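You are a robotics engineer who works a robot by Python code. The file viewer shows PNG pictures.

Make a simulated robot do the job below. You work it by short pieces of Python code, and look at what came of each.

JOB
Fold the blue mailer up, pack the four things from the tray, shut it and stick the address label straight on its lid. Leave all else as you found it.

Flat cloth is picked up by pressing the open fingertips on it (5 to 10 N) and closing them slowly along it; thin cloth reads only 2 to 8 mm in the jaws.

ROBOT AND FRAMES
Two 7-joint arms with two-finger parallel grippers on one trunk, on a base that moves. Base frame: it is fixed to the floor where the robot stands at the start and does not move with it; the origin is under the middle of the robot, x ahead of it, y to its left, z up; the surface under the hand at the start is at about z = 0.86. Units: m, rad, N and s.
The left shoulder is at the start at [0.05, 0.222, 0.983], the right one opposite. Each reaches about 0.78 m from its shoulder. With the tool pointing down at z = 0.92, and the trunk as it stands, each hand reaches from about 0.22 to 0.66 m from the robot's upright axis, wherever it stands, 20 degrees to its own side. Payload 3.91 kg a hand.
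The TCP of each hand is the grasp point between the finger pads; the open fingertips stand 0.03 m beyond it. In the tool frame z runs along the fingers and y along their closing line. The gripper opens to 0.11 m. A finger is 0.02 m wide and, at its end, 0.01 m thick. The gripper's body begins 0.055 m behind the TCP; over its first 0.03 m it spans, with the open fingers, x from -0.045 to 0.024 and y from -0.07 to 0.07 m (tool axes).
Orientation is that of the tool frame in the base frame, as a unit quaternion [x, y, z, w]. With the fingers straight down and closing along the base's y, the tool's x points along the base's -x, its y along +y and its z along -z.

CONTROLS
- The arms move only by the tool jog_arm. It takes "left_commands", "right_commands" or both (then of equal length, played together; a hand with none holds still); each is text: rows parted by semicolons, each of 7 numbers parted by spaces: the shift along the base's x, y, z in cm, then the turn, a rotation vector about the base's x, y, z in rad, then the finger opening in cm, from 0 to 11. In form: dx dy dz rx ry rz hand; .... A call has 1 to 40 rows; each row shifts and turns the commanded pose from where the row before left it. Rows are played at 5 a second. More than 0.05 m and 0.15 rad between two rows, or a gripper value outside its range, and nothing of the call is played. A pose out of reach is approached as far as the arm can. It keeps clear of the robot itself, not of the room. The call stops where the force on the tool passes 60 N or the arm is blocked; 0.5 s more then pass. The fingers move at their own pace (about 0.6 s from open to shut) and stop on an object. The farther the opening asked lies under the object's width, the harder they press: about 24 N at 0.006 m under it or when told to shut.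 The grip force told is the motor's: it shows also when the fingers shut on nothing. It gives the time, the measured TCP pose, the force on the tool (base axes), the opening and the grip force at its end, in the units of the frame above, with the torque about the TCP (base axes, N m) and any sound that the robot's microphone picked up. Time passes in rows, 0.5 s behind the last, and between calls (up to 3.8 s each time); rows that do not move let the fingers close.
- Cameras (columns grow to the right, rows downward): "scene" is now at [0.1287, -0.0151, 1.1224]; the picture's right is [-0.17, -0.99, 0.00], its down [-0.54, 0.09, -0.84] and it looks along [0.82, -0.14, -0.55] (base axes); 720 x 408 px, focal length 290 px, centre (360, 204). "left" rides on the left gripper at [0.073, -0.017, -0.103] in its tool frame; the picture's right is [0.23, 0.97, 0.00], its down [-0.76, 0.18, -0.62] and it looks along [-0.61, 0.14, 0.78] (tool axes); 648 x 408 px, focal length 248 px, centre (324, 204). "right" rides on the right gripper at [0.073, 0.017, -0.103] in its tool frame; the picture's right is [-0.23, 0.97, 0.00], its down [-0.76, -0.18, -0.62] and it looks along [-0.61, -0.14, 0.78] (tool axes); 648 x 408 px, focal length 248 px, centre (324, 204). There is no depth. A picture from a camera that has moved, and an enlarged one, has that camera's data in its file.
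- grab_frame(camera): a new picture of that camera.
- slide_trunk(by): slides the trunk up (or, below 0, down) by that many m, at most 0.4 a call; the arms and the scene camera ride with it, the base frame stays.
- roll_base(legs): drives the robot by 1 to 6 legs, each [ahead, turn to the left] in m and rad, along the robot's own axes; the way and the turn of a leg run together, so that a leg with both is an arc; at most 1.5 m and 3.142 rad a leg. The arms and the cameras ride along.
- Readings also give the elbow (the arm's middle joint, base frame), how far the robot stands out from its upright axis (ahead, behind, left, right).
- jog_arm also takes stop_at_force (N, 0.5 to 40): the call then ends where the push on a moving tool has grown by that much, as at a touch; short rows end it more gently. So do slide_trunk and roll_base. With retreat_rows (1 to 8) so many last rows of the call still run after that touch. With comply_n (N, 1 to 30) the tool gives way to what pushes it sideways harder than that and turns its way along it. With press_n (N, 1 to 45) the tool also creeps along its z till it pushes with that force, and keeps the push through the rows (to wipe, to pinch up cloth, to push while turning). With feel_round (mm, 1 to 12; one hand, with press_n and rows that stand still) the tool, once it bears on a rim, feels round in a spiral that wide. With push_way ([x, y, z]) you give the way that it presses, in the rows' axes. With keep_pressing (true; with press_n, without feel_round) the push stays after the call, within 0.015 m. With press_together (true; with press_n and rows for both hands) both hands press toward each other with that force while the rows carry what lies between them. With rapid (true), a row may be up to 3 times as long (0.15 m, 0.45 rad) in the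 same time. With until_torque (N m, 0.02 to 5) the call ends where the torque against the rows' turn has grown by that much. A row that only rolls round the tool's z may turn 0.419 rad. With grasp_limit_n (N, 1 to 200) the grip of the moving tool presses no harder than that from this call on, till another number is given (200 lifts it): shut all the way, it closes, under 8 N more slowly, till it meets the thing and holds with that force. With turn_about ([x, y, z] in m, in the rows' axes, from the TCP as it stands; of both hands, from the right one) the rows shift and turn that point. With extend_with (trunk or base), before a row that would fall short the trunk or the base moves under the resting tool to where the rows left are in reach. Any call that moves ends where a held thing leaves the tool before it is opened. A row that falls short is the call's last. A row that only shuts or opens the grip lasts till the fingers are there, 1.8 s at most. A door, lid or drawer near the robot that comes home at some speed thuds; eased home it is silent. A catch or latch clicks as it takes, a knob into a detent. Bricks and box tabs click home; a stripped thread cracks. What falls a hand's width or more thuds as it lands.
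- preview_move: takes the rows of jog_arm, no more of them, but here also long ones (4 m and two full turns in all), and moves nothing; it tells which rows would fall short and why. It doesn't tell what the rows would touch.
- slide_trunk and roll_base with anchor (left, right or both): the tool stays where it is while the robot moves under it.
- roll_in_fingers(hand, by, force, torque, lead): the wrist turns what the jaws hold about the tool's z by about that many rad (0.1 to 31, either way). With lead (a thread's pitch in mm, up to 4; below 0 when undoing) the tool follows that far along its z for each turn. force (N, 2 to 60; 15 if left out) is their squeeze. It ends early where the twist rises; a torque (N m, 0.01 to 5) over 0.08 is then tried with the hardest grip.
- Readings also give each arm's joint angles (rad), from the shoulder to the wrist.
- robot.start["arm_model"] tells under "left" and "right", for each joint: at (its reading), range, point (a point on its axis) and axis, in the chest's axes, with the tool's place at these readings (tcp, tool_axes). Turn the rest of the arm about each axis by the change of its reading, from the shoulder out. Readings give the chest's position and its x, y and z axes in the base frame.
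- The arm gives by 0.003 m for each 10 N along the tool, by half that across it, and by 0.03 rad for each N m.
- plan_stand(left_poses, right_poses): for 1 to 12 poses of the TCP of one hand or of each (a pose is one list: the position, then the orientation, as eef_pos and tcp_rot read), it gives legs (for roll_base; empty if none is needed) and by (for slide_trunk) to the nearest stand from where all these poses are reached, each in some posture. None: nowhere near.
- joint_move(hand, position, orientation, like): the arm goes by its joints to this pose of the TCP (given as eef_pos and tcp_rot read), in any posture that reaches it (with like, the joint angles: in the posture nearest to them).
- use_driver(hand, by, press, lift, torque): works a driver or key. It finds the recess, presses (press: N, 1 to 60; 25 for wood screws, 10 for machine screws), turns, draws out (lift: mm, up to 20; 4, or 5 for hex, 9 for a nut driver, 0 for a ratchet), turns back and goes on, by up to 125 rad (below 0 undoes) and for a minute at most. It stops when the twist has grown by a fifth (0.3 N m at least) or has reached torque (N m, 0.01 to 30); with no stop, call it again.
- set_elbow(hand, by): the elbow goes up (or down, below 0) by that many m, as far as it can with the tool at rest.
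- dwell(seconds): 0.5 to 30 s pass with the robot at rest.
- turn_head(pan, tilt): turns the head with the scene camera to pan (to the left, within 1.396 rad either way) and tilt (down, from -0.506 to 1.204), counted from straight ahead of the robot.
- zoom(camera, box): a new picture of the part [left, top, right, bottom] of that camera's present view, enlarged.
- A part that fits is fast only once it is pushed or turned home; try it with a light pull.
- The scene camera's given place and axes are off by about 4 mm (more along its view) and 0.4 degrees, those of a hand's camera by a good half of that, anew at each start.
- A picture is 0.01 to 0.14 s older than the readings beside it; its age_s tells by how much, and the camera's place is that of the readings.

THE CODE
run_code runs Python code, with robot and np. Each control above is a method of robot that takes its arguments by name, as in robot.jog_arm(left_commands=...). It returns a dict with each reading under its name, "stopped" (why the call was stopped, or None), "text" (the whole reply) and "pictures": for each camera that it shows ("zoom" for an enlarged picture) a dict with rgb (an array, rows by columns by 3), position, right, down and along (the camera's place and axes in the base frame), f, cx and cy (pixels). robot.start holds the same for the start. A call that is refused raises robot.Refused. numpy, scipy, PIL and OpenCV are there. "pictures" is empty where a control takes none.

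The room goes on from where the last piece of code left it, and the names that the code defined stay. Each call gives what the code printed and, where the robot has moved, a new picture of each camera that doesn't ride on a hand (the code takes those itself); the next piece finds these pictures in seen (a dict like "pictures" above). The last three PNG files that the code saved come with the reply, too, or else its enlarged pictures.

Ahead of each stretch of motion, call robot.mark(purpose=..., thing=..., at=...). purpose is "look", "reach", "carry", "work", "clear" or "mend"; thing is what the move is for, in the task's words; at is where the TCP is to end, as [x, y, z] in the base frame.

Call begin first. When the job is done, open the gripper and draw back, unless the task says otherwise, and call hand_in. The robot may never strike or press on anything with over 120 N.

Request:
begin()

```text
The code runs in /workdir/runs/start0.
time: 0.0
left_eef_pos: [0.4026, -0.0041, 1.1361]
left_tcp_rot: [0.001, 1.0, 0.0, 0.0]
left_ft_force: [-0.5, -0.6, 0.3]
left_wrist_torque: [0.04, 0.03, 0.0]
left_gripper_width: 0.11
left_finger_force: 0.0
left_joint angles: [2.354, 0.024, -1.597, 0.923, 2.243, -2.011, 1.045]
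left_elbow: [0.2606, 0.2094, 1.1909]
right_eef_pos: [0.3225, -0.335, 1.1021]
right_tcp_rot: [0.001, 1.0, -0.001, 0.0]
right_ft_force: [0.3, -0.3, 0.0]
right_wrist_torque: [-0.02, 0.03, 0.02]
right_gripper_width: 0.1098
right_finger_force: 0.1
right_joint angles: [-0.087, 2.246, 0.656, 1.646, -0.799, 1.937, -2.651]
right_elbow: [0.084, -0.4437, 1.1778]
trunk travel left (down, up): [-0.225, 0.257]
robot x, y, heading: [-0.0012, 0.0005, 0.002]
stands out: [0.45, 0.293, 0.293, 0.52]
chest position: [-0.0008, -0.0004, 0.984]
chest axes: [[1.0, 0.0, 0.0], [0.0, 1.0, 0.0], [0.0, 0.0, 1.0]]
head pan, tilt: [-0.168, 0.581]
at 0 s; pictures: scene
```

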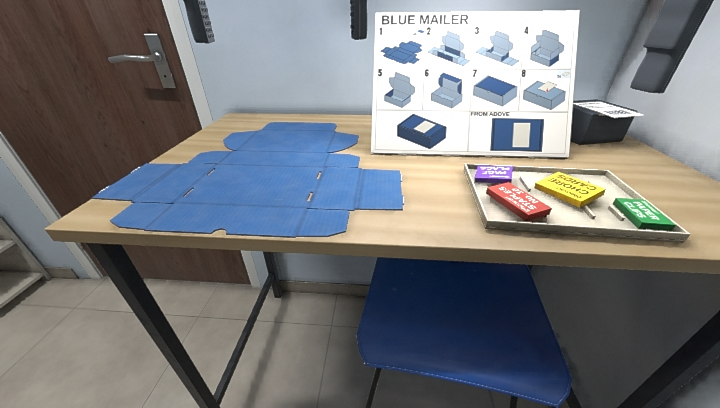

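```python
from PIL import Image
import json
def save(p,name):
    Image.fromarray(np.asarray(p['rgb']).astype(np.uint8)).save(name)
print(robot.start.keys())
print({k:(v if k!='pictures' else None) for k,v in robot.start.items() if k not in ('text',)})
z=robot.zoom(camera='scene',box=[365,0,585,165]); 
print(z.keys(), {k:{a:b for a,b in v.items() if a!='rgb'} for k,v in z['pictures'].items()})
save(z['pictures']['zoom'],'a.png')
z=robot.zoom(camera='scene',box=[85,110,415,250]); save(z['pictures']['zoom'],'b.png')
z=robot.zoom(camera='scene',box=[450,85,710,255]); save(z['pictures']['zoom'],'c.png')
```

```text
dict_keys(['stopped', 'text', 'time', 'left_eef_pos', 'left_tcp_rot', 'left_ft_force', 'left_wrist_torque', 'left_gripper_width', 'left_finger_force', 'left_joint angles', 'left_elbow', 'right_eef_pos', 'right_tcp_rot', 'right_ft_force', 'right_wrist_torque', 'right_gripper_width', 'right_finger_force', 'right_joint angles', 'right_elbow', 'trunk travel left (down, up)', 'robot x, y, heading', 'stands out', 'chest position', 'chest axes', 'head pan, tilt', 'pictures', 'arm_model'])
{'stopped': None, 'time': 0.0, 'left_eef_pos': [0.4026, -0.0041, 1.1361], 'left_tcp_rot': [0.001, 1.0, 0.0, 0.0], 'left_ft_force': [-0.5, -0.6, 0.3], 'left_wrist_torque': [0.04, 0.03, 0.0], 'left_gripper_width': 0.11, 'left_finger_force': 0.0, 'left_joint angles': [2.354, 0.024, -1.597, 0.923, 2.243, -2.011, 1.045], 'left_elbow': [0.2606, 0.2094, 1.1909], 'right_eef_pos': [0.3225, -0.335, 1.1021], 'right_tcp_rot': [0.001, 1.0, -0.001, 0.0], 'right_ft_force': [0.3, -0.3, 0.0], 'right_wrist_torque': [-0.02, 0.03, 0.02], 'right_gripper_width': 0.1098, 'right_finger_force': 0.1, 'right_joint angles': [-0.087, 2.246, 0.656, 1.646, -0.799, 1.937, -2.651], 'right_elbow': [0.084, -0.4437, 1.1778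], 'trunk travel left (down, up)': [-0.225, 0.257], 'robot x, y, heading': [-0.0012, 0.0005, 0.002], 'stands out': [0.45, 0.293, 0.293, 0.52], 'chest position': [-0.0008, -0.0004, 0.984], 'chest axes': [[1.0, 0.0, 0.0], [0.0, 1.0, 0.0], [0.0, 0.0, 1.0]], 'head pan, tilt': [-0.168, 0.581], 'pictures': None, 'arm_model': {'left': {'at': [2.35532, 0.02374, -1.59663, 0.92345, 2.2431, -2.0101, 1.04475], 'range': [[-1.15192, 2.96706], [-0.40143, 2.56563], [-2.56563, 2.56563], [0.03491, 2.51327], [-2.86234, 2.86234], [-2.00713, 2.00713], [-3.00197, 3.00197]], 'point': [[0.05, 0.1578, 0.0], [0.05, 0.2222, 0.0], [0.1132, 0.2244, 0.0631], [0.2613, 0.2093, 0.2101], [0.314, 0.1496, 0.2606], [0.4031, -0.0038, 0.3437], [0.4031, -0.0037, 0.2887]], 'axis': [[0.0, -1.0, 0.0], [-0.7064, 0.0, 0.7078], [-0.7076, -0.0236, -0.7062], [0.7058, 0.0258, -0.708], [-0.4546, 0.7829, -0.4247], [-0.8646, -0.5024, -0.0006], [-0.0002, -0.0009, 1.0]], 'slides': [False, False, False, False, False, False, False], 'tcp': [0.4031, -0.0036, 0.1537], 'tool_axes': [[-1.0, -0.0003, -0.0002], [-0.0003, 1.0, 0.0009], [0.0002, 0.0009, -1.0]]}, 'right': {'at': [-0.08709, 2.24589, 0.65607, 1.64532, -0.79919, 1.93714, -2.65185], 'range': [[-1.15192, 2.96706], [-0.40143, 2.56563], [-2.56563, 2.56563], [0.03491, 2.51327], [-2.86234, 2.86234], [-2.00713, 2.00713], [-3.00197, 3.00197]], 'point': [[0.05, -0.1578, 0.0], [0.05, -0.2222, 0.0], [0.0549, -0.2919, 0.0556], [0.0828, -0.4469, 0.1934], [0.1611, -0.4215, 0.2394], [0.3226, -0.3357, 0.3095], [0.3225, -0.3357, 0.2545]], 'axis': [[0.0, -1.0, 0.0], [-0.9962, 0.0, 0.087], [0.0544, -0.7806, 0.6227], [-0.5539, 0.4952, 0.6692], [0.8244, 0.4384, 0.358], [-0.4695, 0.8829, -0.0001], [-0.0001, -0.0002, -1.0]], 'slides': [False, False, False, False, False, False, False], 'tcp': [0.3225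, -0.3357, 0.1195], 'tool_axes': [[-1.0, 0.001, 0.0001], [0.001, 1.0, -0.0002], [-0.0001, -0.0002, -1.0]]}}}
dict_keys(['stopped', 'text', '2.47 times; it has an f, cx and cy of its own', 'pictures']) {'zoom': {'position': array([ 0.1287, -0.0151,  1.1224]), 'right': array([-0.1671, -0.9859,  0.    ]), 'down': array([-0.5407,  0.0916, -0.8362]), 'along': array([ 0.8245, -0.1397, -0.5484]), 'f': 718.1, 'cx': 75.6, 'cy': 504.4, 'age_s': 0.042}}
at 0 s; pictures: a.png, b.png, c.png
```

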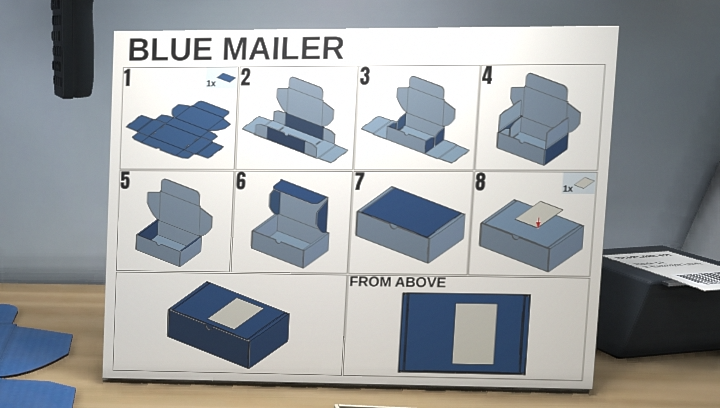

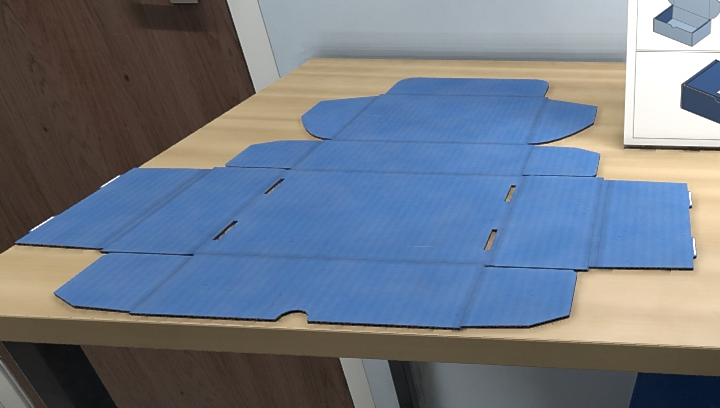

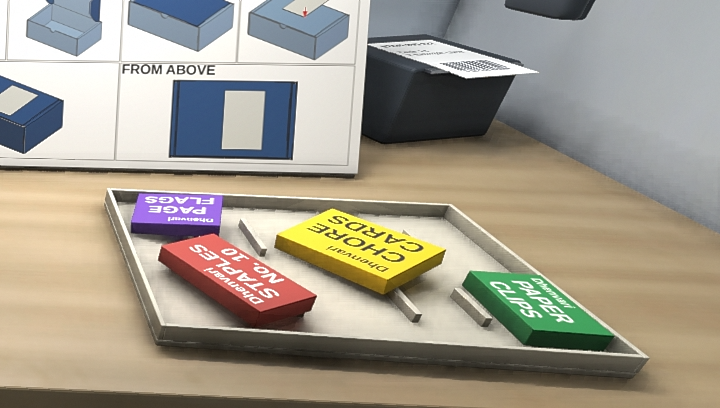

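```python
def zs(box,name=None,cam='scene'):
    z=robot.zoom(camera=cam,box=box)['pictures']['zoom']
    if name: save(z,name)
    return z
ims=[zs(b)['rgb'] for b in ([372,22,477,82],[470,22,575,82],[372,62,477,122],[470,62,575,122])]
print([i.shape for i in ims])
Image.fromarray(np.vstack([np.hstack(ims[:2]),np.hstack(ims[2:])])).save('a.png')
zs([380,105,570,160],'b.png')
zs([560,85,655,150],'c.png')
```

```text
[(408, 720, 3), (408, 720, 3), (408, 720, 3), (408, 720, 3)]
at 0 s; pictures: a.png, b.png, c.png
```

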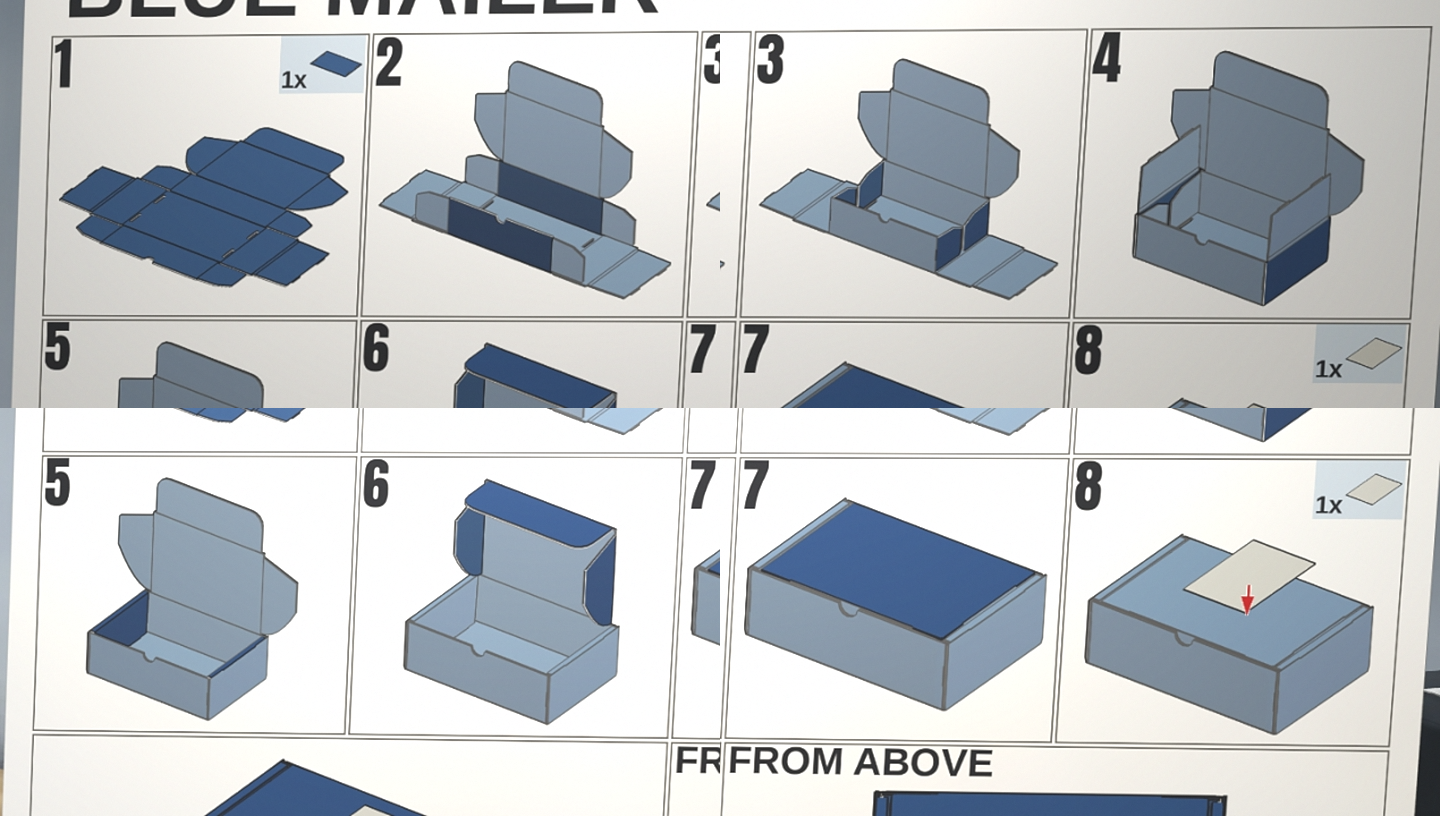

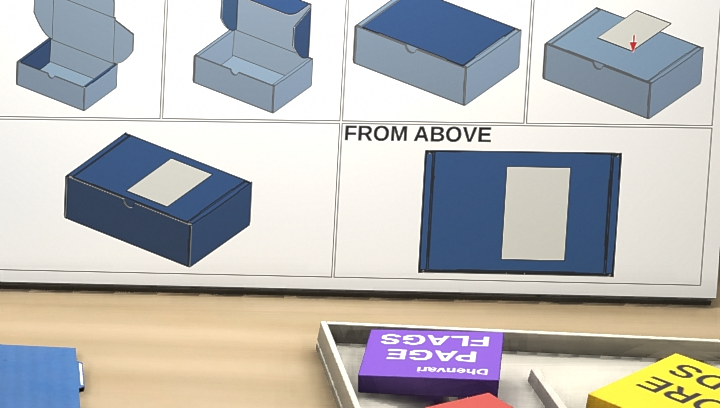

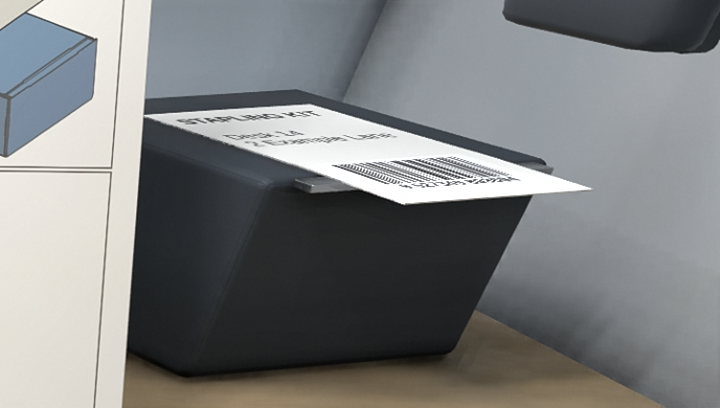

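```python
pl=robot.grab_frame(camera='left')['pictures']['left']; save(pl,'a.png')
pr=robot.grab_frame(camera='right')['pictures']['right']; save(pr,'b.png')
ps=robot.grab_frame(camera='scene')['pictures']['scene']
for p in (pl,pr,ps): print({a:b for a,b in p.items() if a!='rgb'})
```

```text
{'position': array([ 0.3306, -0.0208,  1.2402]), 'right': array([-2.274e-01,  9.738e-01,  6.000e-04]), 'down': array([0.7607, 0.1772, 0.6244]), 'along': array([ 0.608 ,  0.1425, -0.7811]), 'f': 248.0, 'cx': 324.0, 'cy': 204.0, 'age_s': 0.026}
{'position': array([ 0.2477, -0.3196,  1.2052]), 'right': array([ 0.2288,  0.9735, -0.0011]), 'down': array([ 0.7616, -0.1784,  0.623 ]), 'along': array([ 0.6063, -0.1433, -0.7822]), 'f': 248.0, 'cx': 324.0, 'cy': 204.0, 'age_s': 0.024}
{'position': array([ 0.1287, -0.0151,  1.1224]), 'right': array([-0.1671, -0.9859,  0.    ]), 'down': array([-0.5407,  0.0916, -0.8362]), 'along': array([ 0.8245, -0.1397, -0.5484]), 'f': 290.4, 'cx': 360.0, 'cy': 204.0, 'age_s': 0.042}
at 0 s; pictures: a.png, b.png
```

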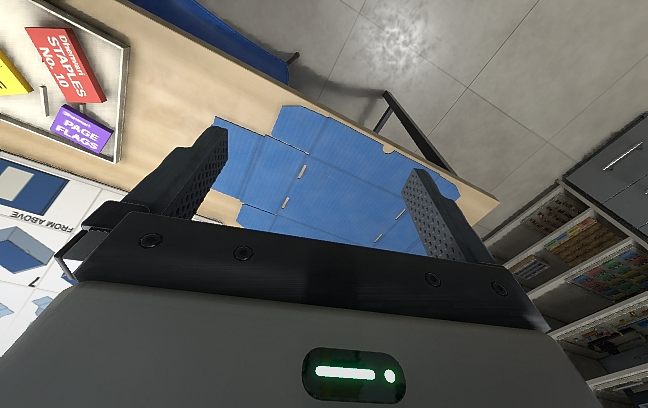

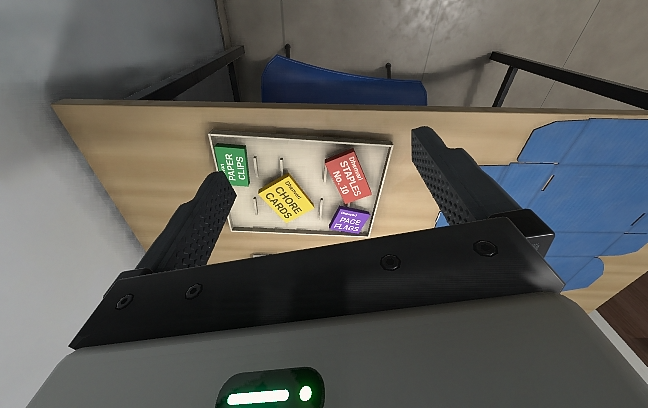

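```python
import cv2
def ray(p,u,v):
    d=np.array(p['along'])+np.array(p['right'])*(u-p['cx'])/p['f']+np.array(p['down'])*(v-p['cy'])/p['f']
    return np.array(p['position']),d/np.linalg.norm(d)
def onz(p,u,v,z):
    o,d=ray(p,u,v); return o+d*(z-o[2])/d[2]
def proj(p,X):
    X=np.asarray(X,float)-np.array(p['position'])
    w=X@np.array(p['along'])
    return np.stack([p['cx']+p['f']*(X@np.array(p['right']))/w,p['cy']+p['f']*(X@np.array(p['down']))/w],-1),w
def tri(obs):
    A=np.zeros((3,3));b=np.zeros(3)
    for p,u,v in obs:
        o,d=ray(p,u,v);M=np.eye(3)-np.outer(d,d);A+=M;b+=M@o
    X=np.linalg.solve(A,b)
    res=[np.linalg.norm(np.cross(X-ray(p,u,v)[0],ray(p,u,v)[1])) for p,u,v in obs]
    return X,np.round(res,4)
def ortho(ps_,z,xr,yr,res=0.0005,grid=0.05):
    # image: up = +x, left = +y
    xs=np.arange(xr[1],xr[0],-res); ys=np.arange(yr[1],yr[0],-res)
    Y,X=np.meshgrid(ys,xs); P=np.stack([X,Y,np.full_like(X,z)],-1)
    out=np.zeros(X.shape+(3,),np.uint8)
    for p in ps_:
        uv,w=proj(p,P); H,W=p['rgb'].shape[:2]
        m=(w>0)&(uv[...,0]>=1)&(uv[...,0]<W-2)&(uv[...,1]>=1)&(uv[...,1]<H-2)
        im=cv2.remap(np.asarray(p['rgb']).astype(np.uint8),(uv[...,0]-0.5).astype(np.float32),(uv[...,1]-0.5).astype(np.float32),cv2.INTER_CUBIC)
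        out[m]=im[m]
    if grid:
        for x in np.arange(np.ceil(xr[0]/grid)*grid,xr[1],grid):
            r=int(round((xr[1]-x)/res)); 
            if r<out.shape[0]: out[r,::4]=(255,255,0); cv2.putText(out,'%.2f'%x,(2,r-2),0,0.4,(255,0,0),1)
        for y in np.arange(np.ceil(yr[0]/grid)*grid,yr[1],grid):
            c=int(round((yr[1]-y)/res)); 
            if c<out.shape[1]: out[::4,c]=(255,255,0); cv2.putText(out,'%.2f'%y,(c+2,12),0,0.4,(255,0,0),1)
    return out
def tiles(cam,box,w=120):
    h=w*408/ (720 if cam=='scene' else 648)
    W=720 if cam=='scene' else 648
    out=[]
    for t in np.arange(box[1],box[3],h*0.92):
        for l in np.arange(box[0],box[2],w*0.92):
            l2=min(l,W-w);t2=min(t,408-h)
            out.append(zs([int(l2),int(t2),int(l2+w),int(t2+h)],cam=cam))
    return out
T0=tiles('scene',[40,105,710,260])
print(len(T0))
Image.fromarray(ortho(T0,0.862,(0.3,0.85),(-0.15,0.5))).save('a.png')
TL=tiles('left',[0,20,520,280],w=160)
Image.fromarray(ortho(TL,0.862,(0.3,0.85),(-0.15,0.5))).save('b.png')
TR=tiles('right',[40,90,648,330],w=160)
Image.fromarray(ortho(TR,0.862,(0.3,0.85),(-0.15,0.5))).save('c.png')
```

```text
21
at 0 s; pictures: a.png, b.png, c.png
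```

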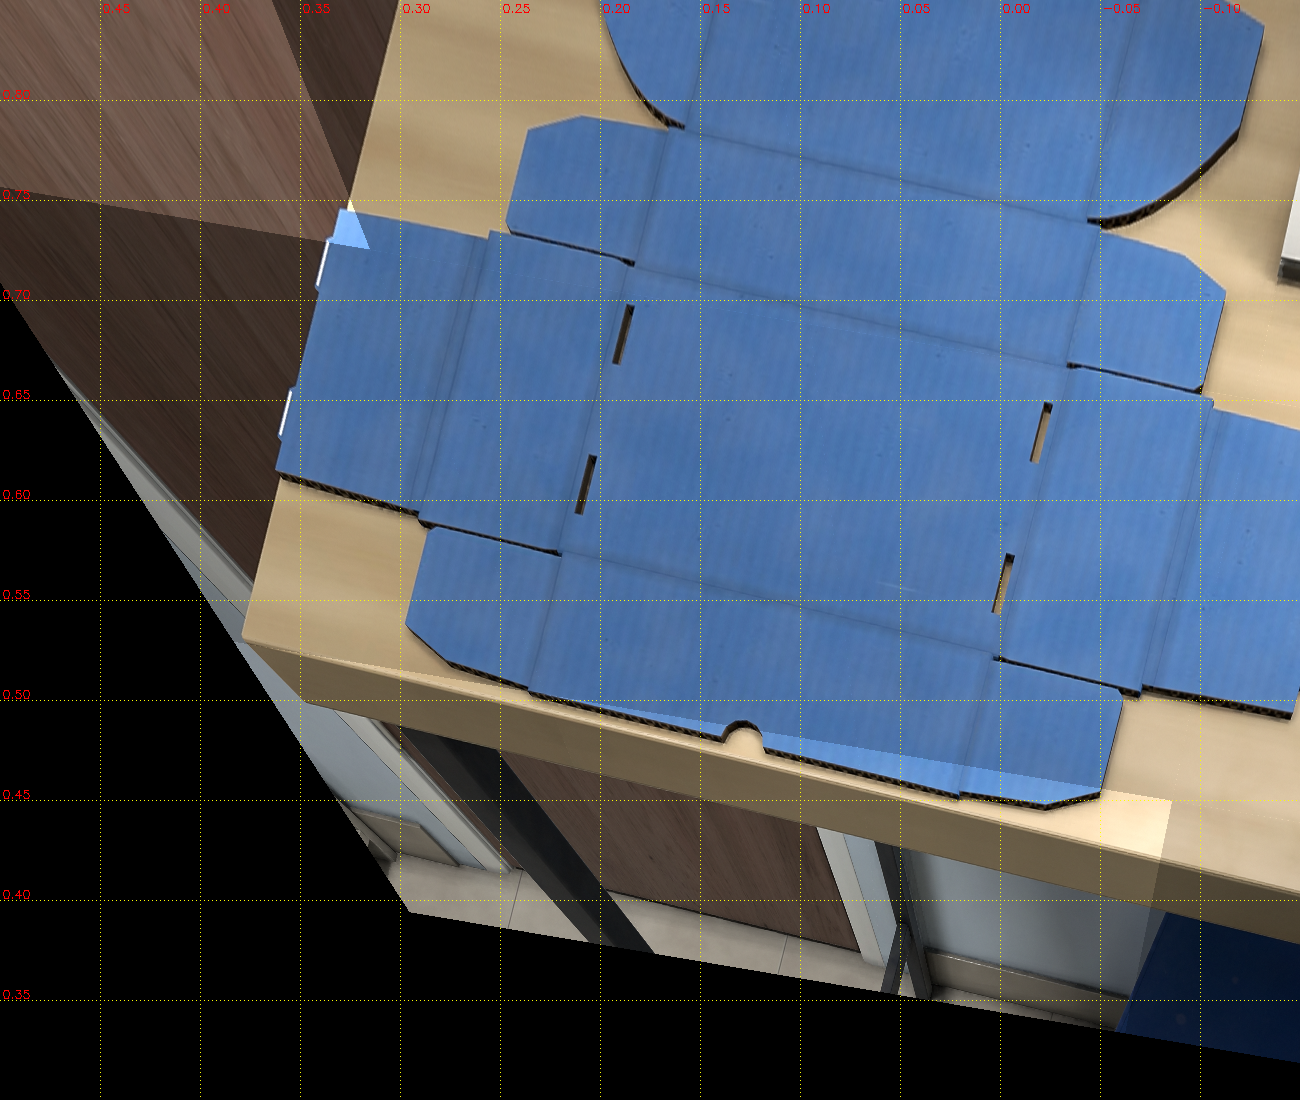

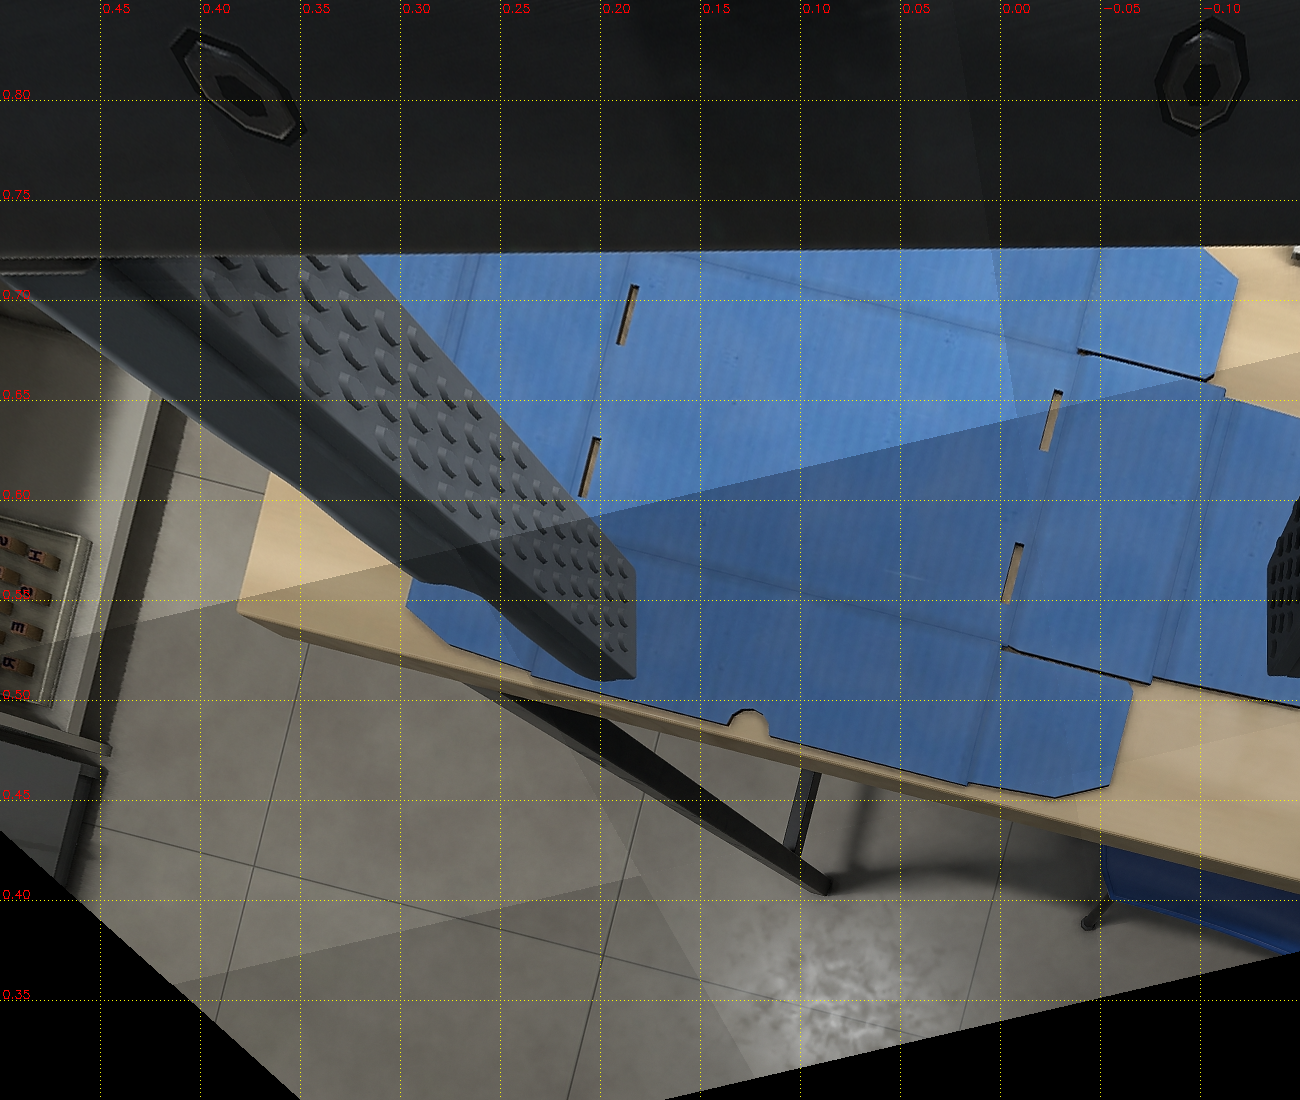

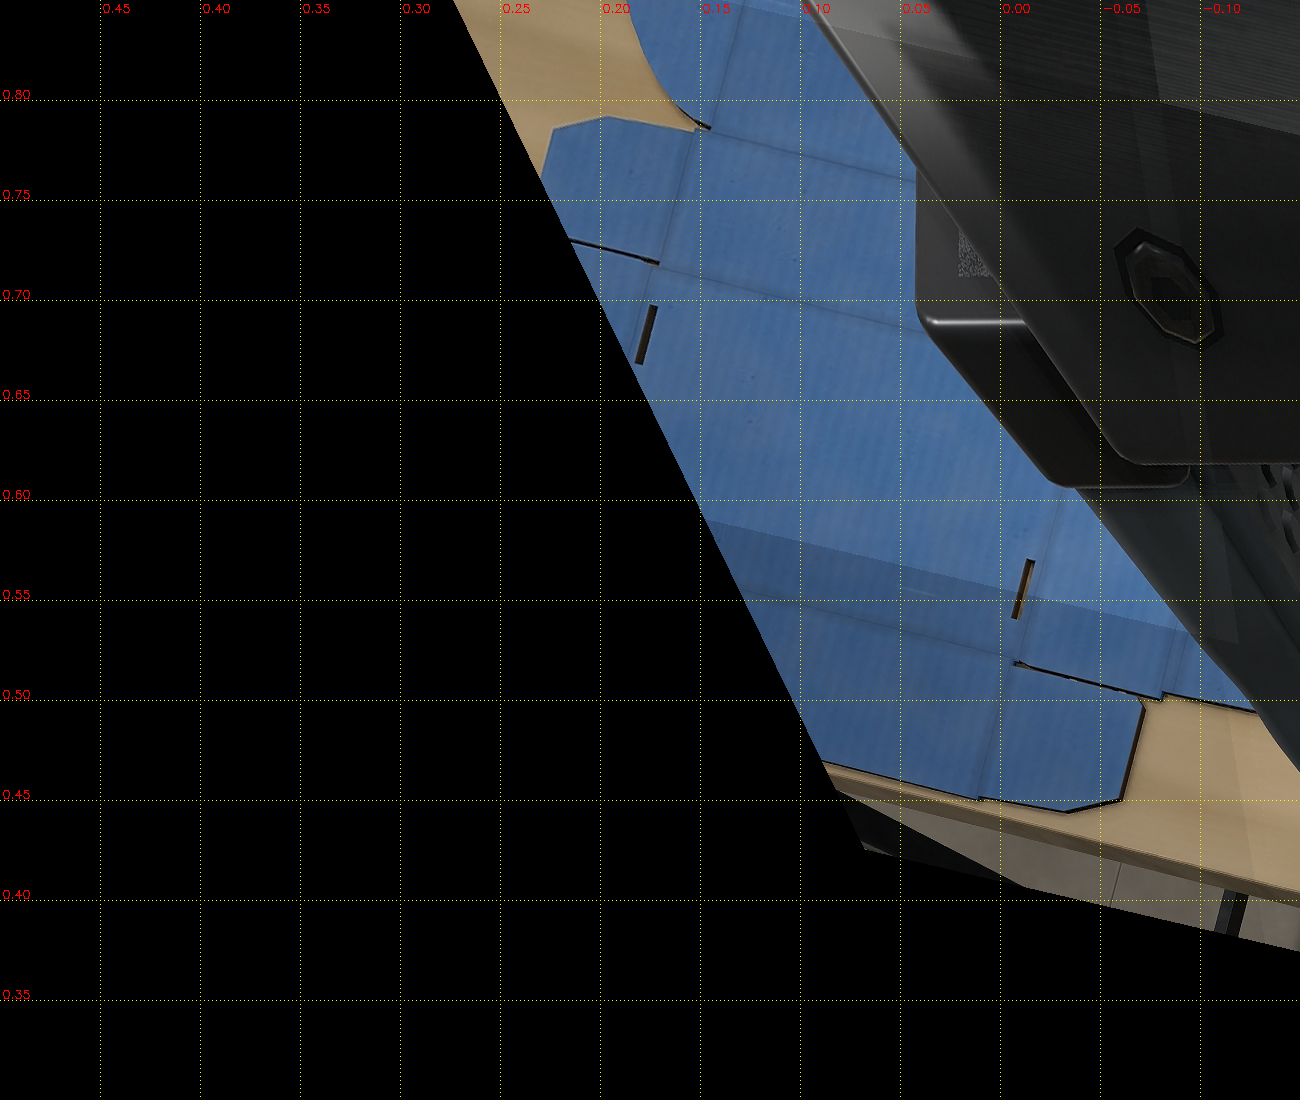

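```python
def triP(obs):
    A=np.zeros((3,3));b=np.zeros(3);L=[]
    for o,P in obs:
        o=np.array(o);d=np.array(P)-o;d/=np.linalg.norm(d);M=np.eye(3)-np.outer(d,d);A+=M;b+=M@o;L.append((o,d))
    X=np.linalg.solve(A,b)
    return np.round(X,4),np.round([np.linalg.norm(np.cross(X-o,d)) for o,d in L],4)
W=lambda c,r:np.array([0.85-r*0.0005,0.5-c*0.0005,0.862])
F={'slotRF_far':[(1010,555),(1020,543),(1031,560)],
'slotLB_far':[(630,305),(635,286),(654,305)],
'slotLB_near':[(617,363),(621,345),(639,364)],
'earRF corner':[(1045,806),(1056,796),(1066,811)],
'cornerRF':[(994,657),(1003,646),(1014,662)]}
for k,v in F.items():
    o=[(p['position'],W(*q)) for p,q in zip((ps,pl,pr),v)]
    print(k,triP(o),triP(o[1:]),triP(o[:2])[0],triP([o[0],o[2]])[0])
Image.fromarray(ortho(T0,0.862,(0.2,1.1),(-0.85,0.45),res=0.001)).save('a.png')
Image.fromarray(ortho(TR,0.88,(0.25,0.65),(-0.65,-0.15),res=0.0005)).save('b.png')
print(robot.plan_stand.__doc__)
```

```text
slotRF_far (array([ 0.5807, -0.0074,  0.8554]), array([0.003 , 0.003 , 0.0033])) (array([ 0.5797, -0.0091,  0.8554]), array([0.0027, 0.0027])) [ 0.5823 -0.0073  0.8562] [ 0.5802 -0.0059  0.8546]
slotLB_far (array([0.7137, 0.1889, 0.853 ]), array([0.0024, 0.0026, 0.0027])) (array([0.7127, 0.1871, 0.8531]), array([0.0023, 0.0023])) [0.7163 0.1896 0.8529] [0.7127 0.1898 0.8528]
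slotLB_near (array([0.6825, 0.1953, 0.8538]), array([0.0021, 0.0026, 0.0028])) (array([0.6818, 0.194 , 0.8537]), array([0.0025, 0.0025])) [0.6858 0.1963 0.8532] [0.6807 0.1956 0.854 ]
earRF corner (array([ 0.4522, -0.0256,  0.8554]), array([0.0034, 0.0031, 0.0035])) (array([ 0.4514, -0.0274,  0.8552]), array([0.0028, 0.0028])) [ 0.4538 -0.0254  0.8565] [ 0.4516 -0.0239  0.8548]
cornerRF (array([0.5282, 0.001 , 0.8556]), array([0.0029, 0.0029, 0.0033])) (array([ 5.276e-01, -5.000e-04,  8.552e-01]), array([0.0027, 0.0027])) [0.5299 0.0011 0.8563] [0.5273 0.0022 0.8552]
None
at 0 s; pictures: a.png, b.png
```

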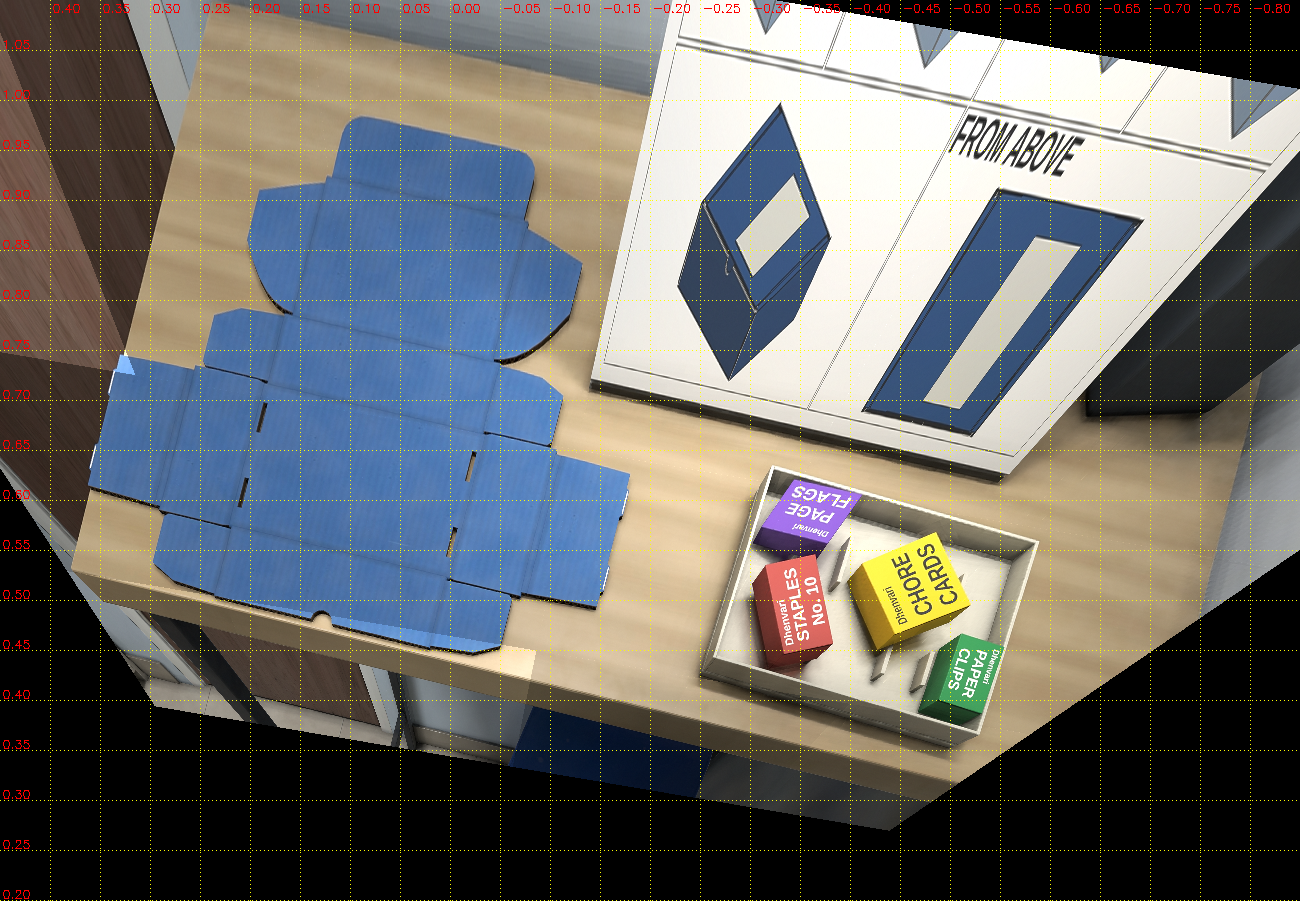

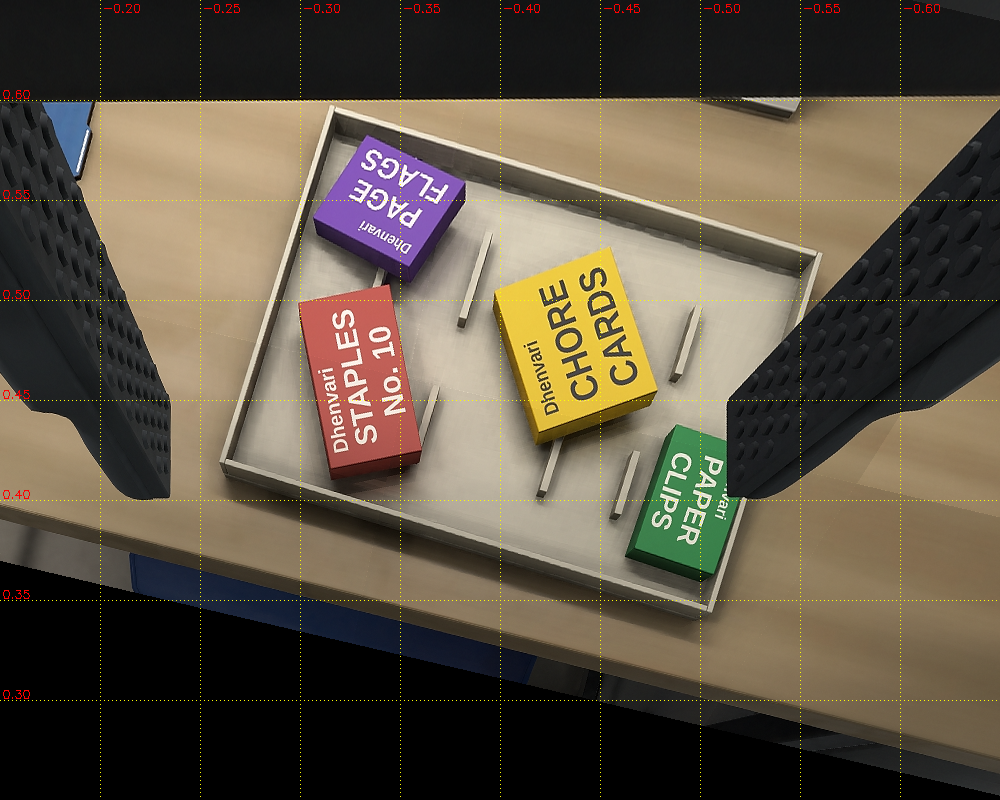

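```python
def orthoF(ps_,O,ang,z,xr,yr,res=0.0005,grid=0.02):
    ex=np.array([np.cos(ang),np.sin(ang),0]);ey=np.array([-np.sin(ang),np.cos(ang),0])
    xs=np.arange(xr[1],xr[0],-res); ys=np.arange(yr[1],yr[0],-res)
    Y,X=np.meshgrid(ys,xs); P=np.array([O[0],O[1],z])+X[...,None]*ex+Y[...,None]*ey
    out=np.zeros(X.shape+(3,),np.uint8)
    for p in ps_:
        uv,w=proj(p,P); H,W=p['rgb'].shape[:2]
        m=(w>0)&(uv[...,0]>=1)&(uv[...,0]<W-2)&(uv[...,1]>=1)&(uv[...,1]<H-2)
        im=cv2.remap(np.asarray(p['rgb']).astype(np.uint8),(uv[...,0]-0.5).astype(np.float32),(uv[...,1]-0.5).astype(np.float32),cv2.INTER_CUBIC)
        out[m]=im[m]
    if grid:
        for x in np.arange(np.ceil(xr[0]/grid)*grid,xr[1],grid):
            r=int(round((xr[1]-x)/res)); 
            if r<out.shape[0]: out[r,::6]=(255,255,0); cv2.putText(out,'%d'%round(x*1000),(2,r-2),0,0.4,(255,0,0),1)
        for y in np.arange(np.ceil(yr[0]/grid)*grid,yr[1],grid):
            c=int(round((yr[1]-y)/res)); 
            if c<out.shape[1]: out[::6,c]=(255,255,0); cv2.putText(out,'%d'%round(y*1000),(c+2,12),0,0.35,(255,0,0),1)
    return out
O=np.array([0.632,0.096]);ANG=np.radians(-13.3)
Image.fromarray(orthoF(T0,O,ANG,0.855,(-0.18,0.40),(-0.3,0.3))).save('a.png')
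Image.fromarray(orthoF(TL,O,ANG,0.855,(-0.18,0.2),(-0.3,0.3))).save('b.png')
Image.fromarray(orthoF(TR,O,ANG,0.855,(-0.18,0.40),(-0.3,0.3))).save('c.png')
```

```text
at 0 s; pictures: a.png, b.png, c.png
```

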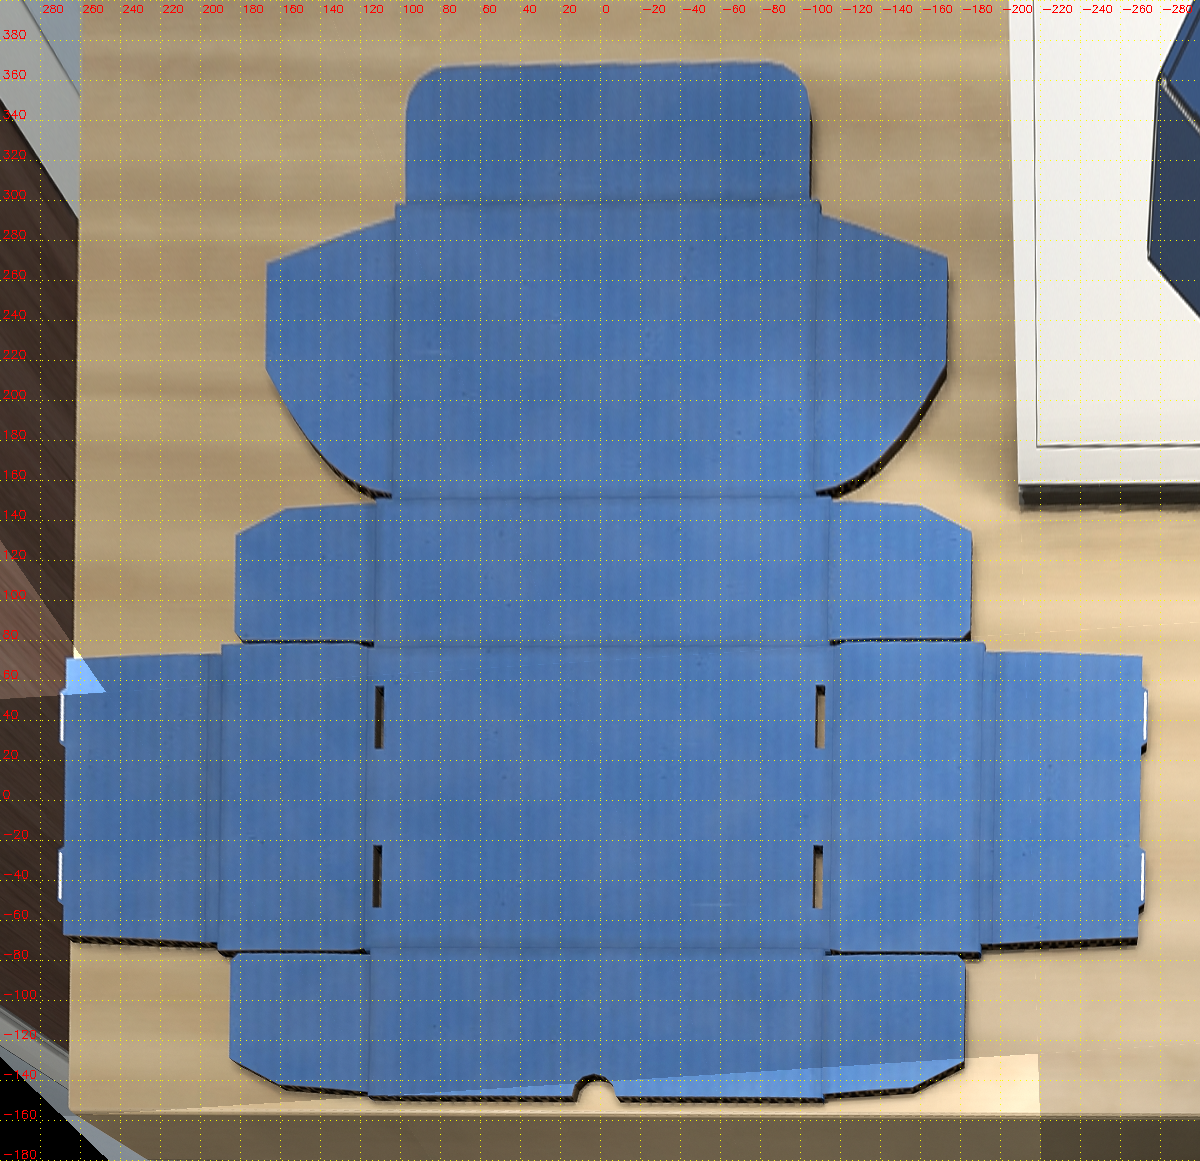

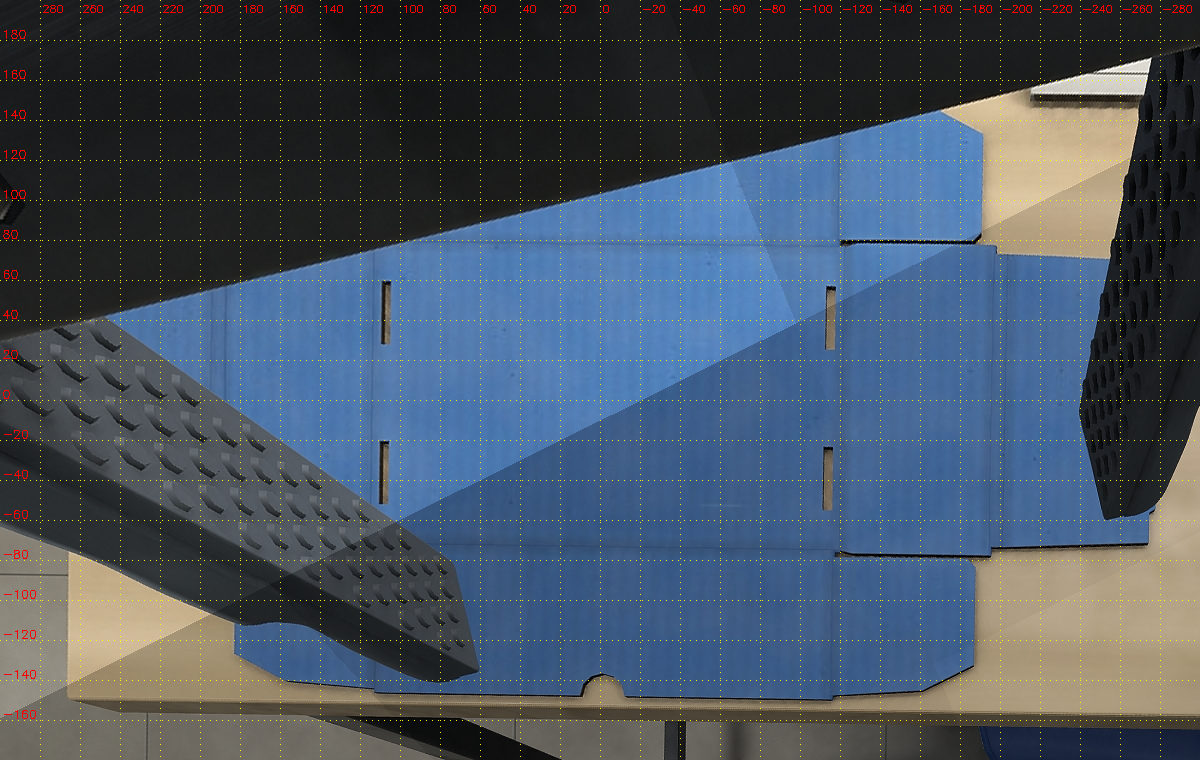

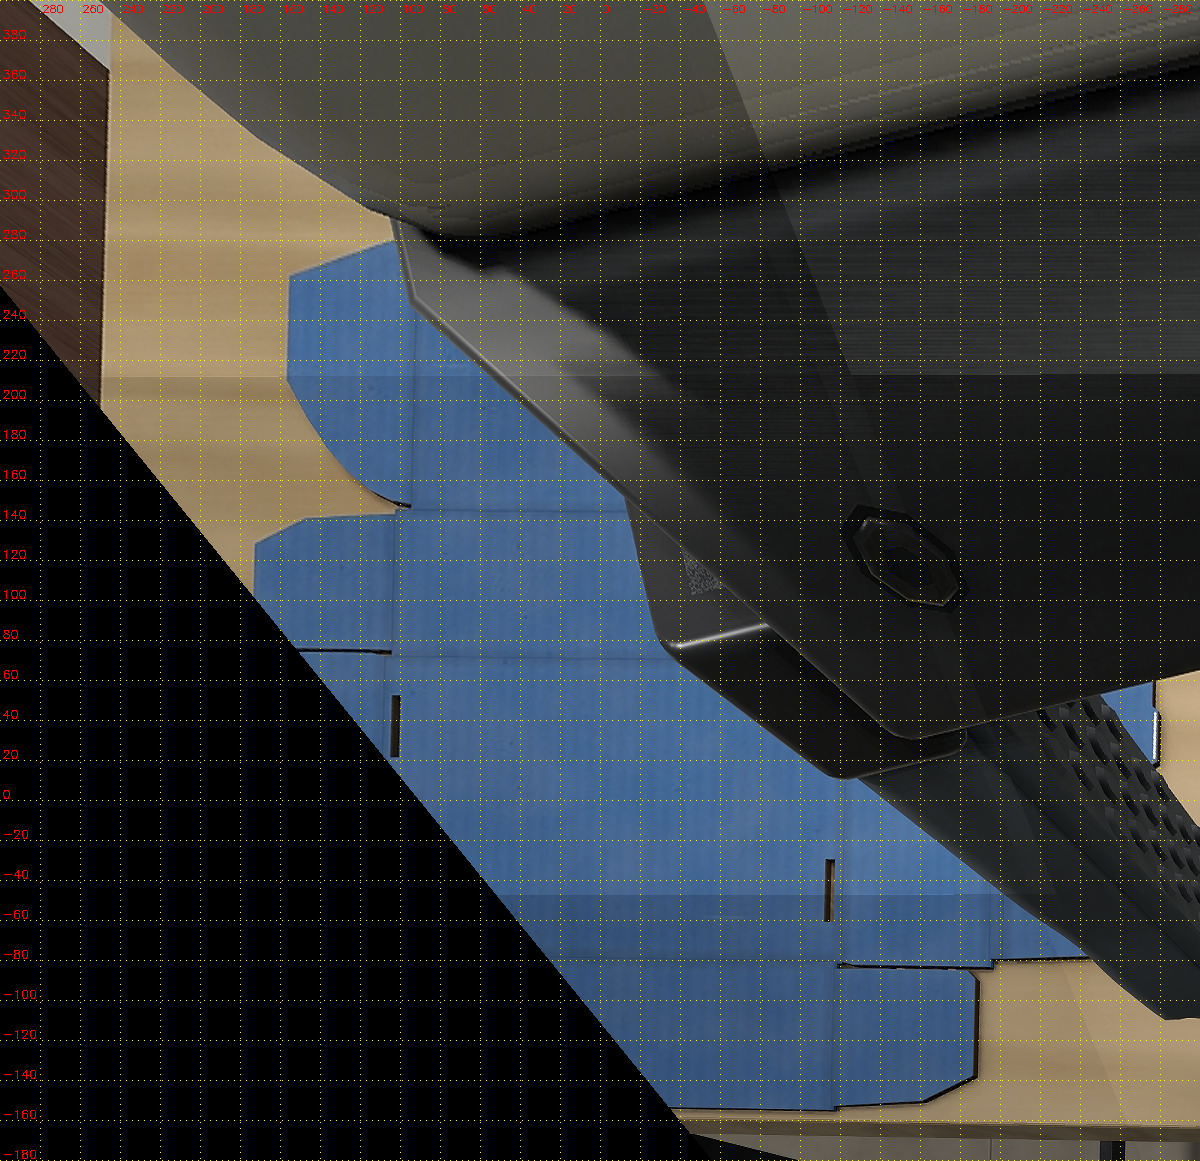

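```python
ims=[zs(b)['rgb'] for b in ([320,160,420,240],[85,165,205,235],[280,115,380,175],[335,0,385,50])]
Image.fromarray(np.vstack([np.hstack(ims[:2]),np.hstack(ims[2:])])).save('a.png')
ims=[zs(b,cam='left')['rgb'] for b in ([160,110,268,178],[370,155,478,223])]+[zs(b,cam='right')['rgb'] for b in ([150,160,258,228],[390,115,498,183])]
Image.fromarray(np.vstack([np.hstack(ims[:2]),np.hstack(ims[2:])])).save('b.png')
eu=np.array([np.cos(ANG),np.sin(ANG),0]);ev=np.array([-np.sin(ANG),np.cos(ANG),0])
def tob(P):
    d=np.array(P)-np.array([O[0],O[1],0]); return np.round([d@eu,d@ev,d[2]],4)
print('stool',tob(tri([(ps,362,358),(pr,424,82)])[0]),tob(tri([(ps,568,408),(pr,275,56)])[0]))
print('stool feet',tob(onz(pr,288,46,0)),tob(onz(pr,389,65,0)),tob(onz(pl,297,54,0)))
print('table feet',tob(onz(pr,494,54,0)),tob(onz(pl,386,93,0)),tob(onz(pr,240,48,0)))
print('shelf',tob(onz(ps,45,278,0)),tob(onz(pl,565,180,0)),tob(onz(pl,640,115,0)),tob(onz(pl,490,235,0)))
print('right wall',tob(onz(pr,226,45,0)),tob(onz(pr,218,2,0)),tob(onz(pr,52,102,0.852)))
```

```text
stool [-0.1094 -0.2111  0.4619] [-0.1781 -0.6198  0.4669]
stool feet [-0.1508 -0.6423  0.    ] [-0.0822 -0.2147  0.    ] [-0.0692 -0.2141  0.    ]
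table feet [-0.1235  0.2185  0.    ] [-0.1092  0.2227  0.    ] [-0.1435 -0.8417  0.    ]
shelf [0.4576 1.4375 0.    ] [-0.1802  1.4614  0.    ] [-0.5869  1.4157  0.    ] [0.3483 1.4431 0.    ]
right wall [-0.1539 -0.8971  0.    ] [-0.2911 -0.8936  0.    ] [-0.1753 -0.8666  0.852 ]
at 0 s; pictures: a.png, b.png
```

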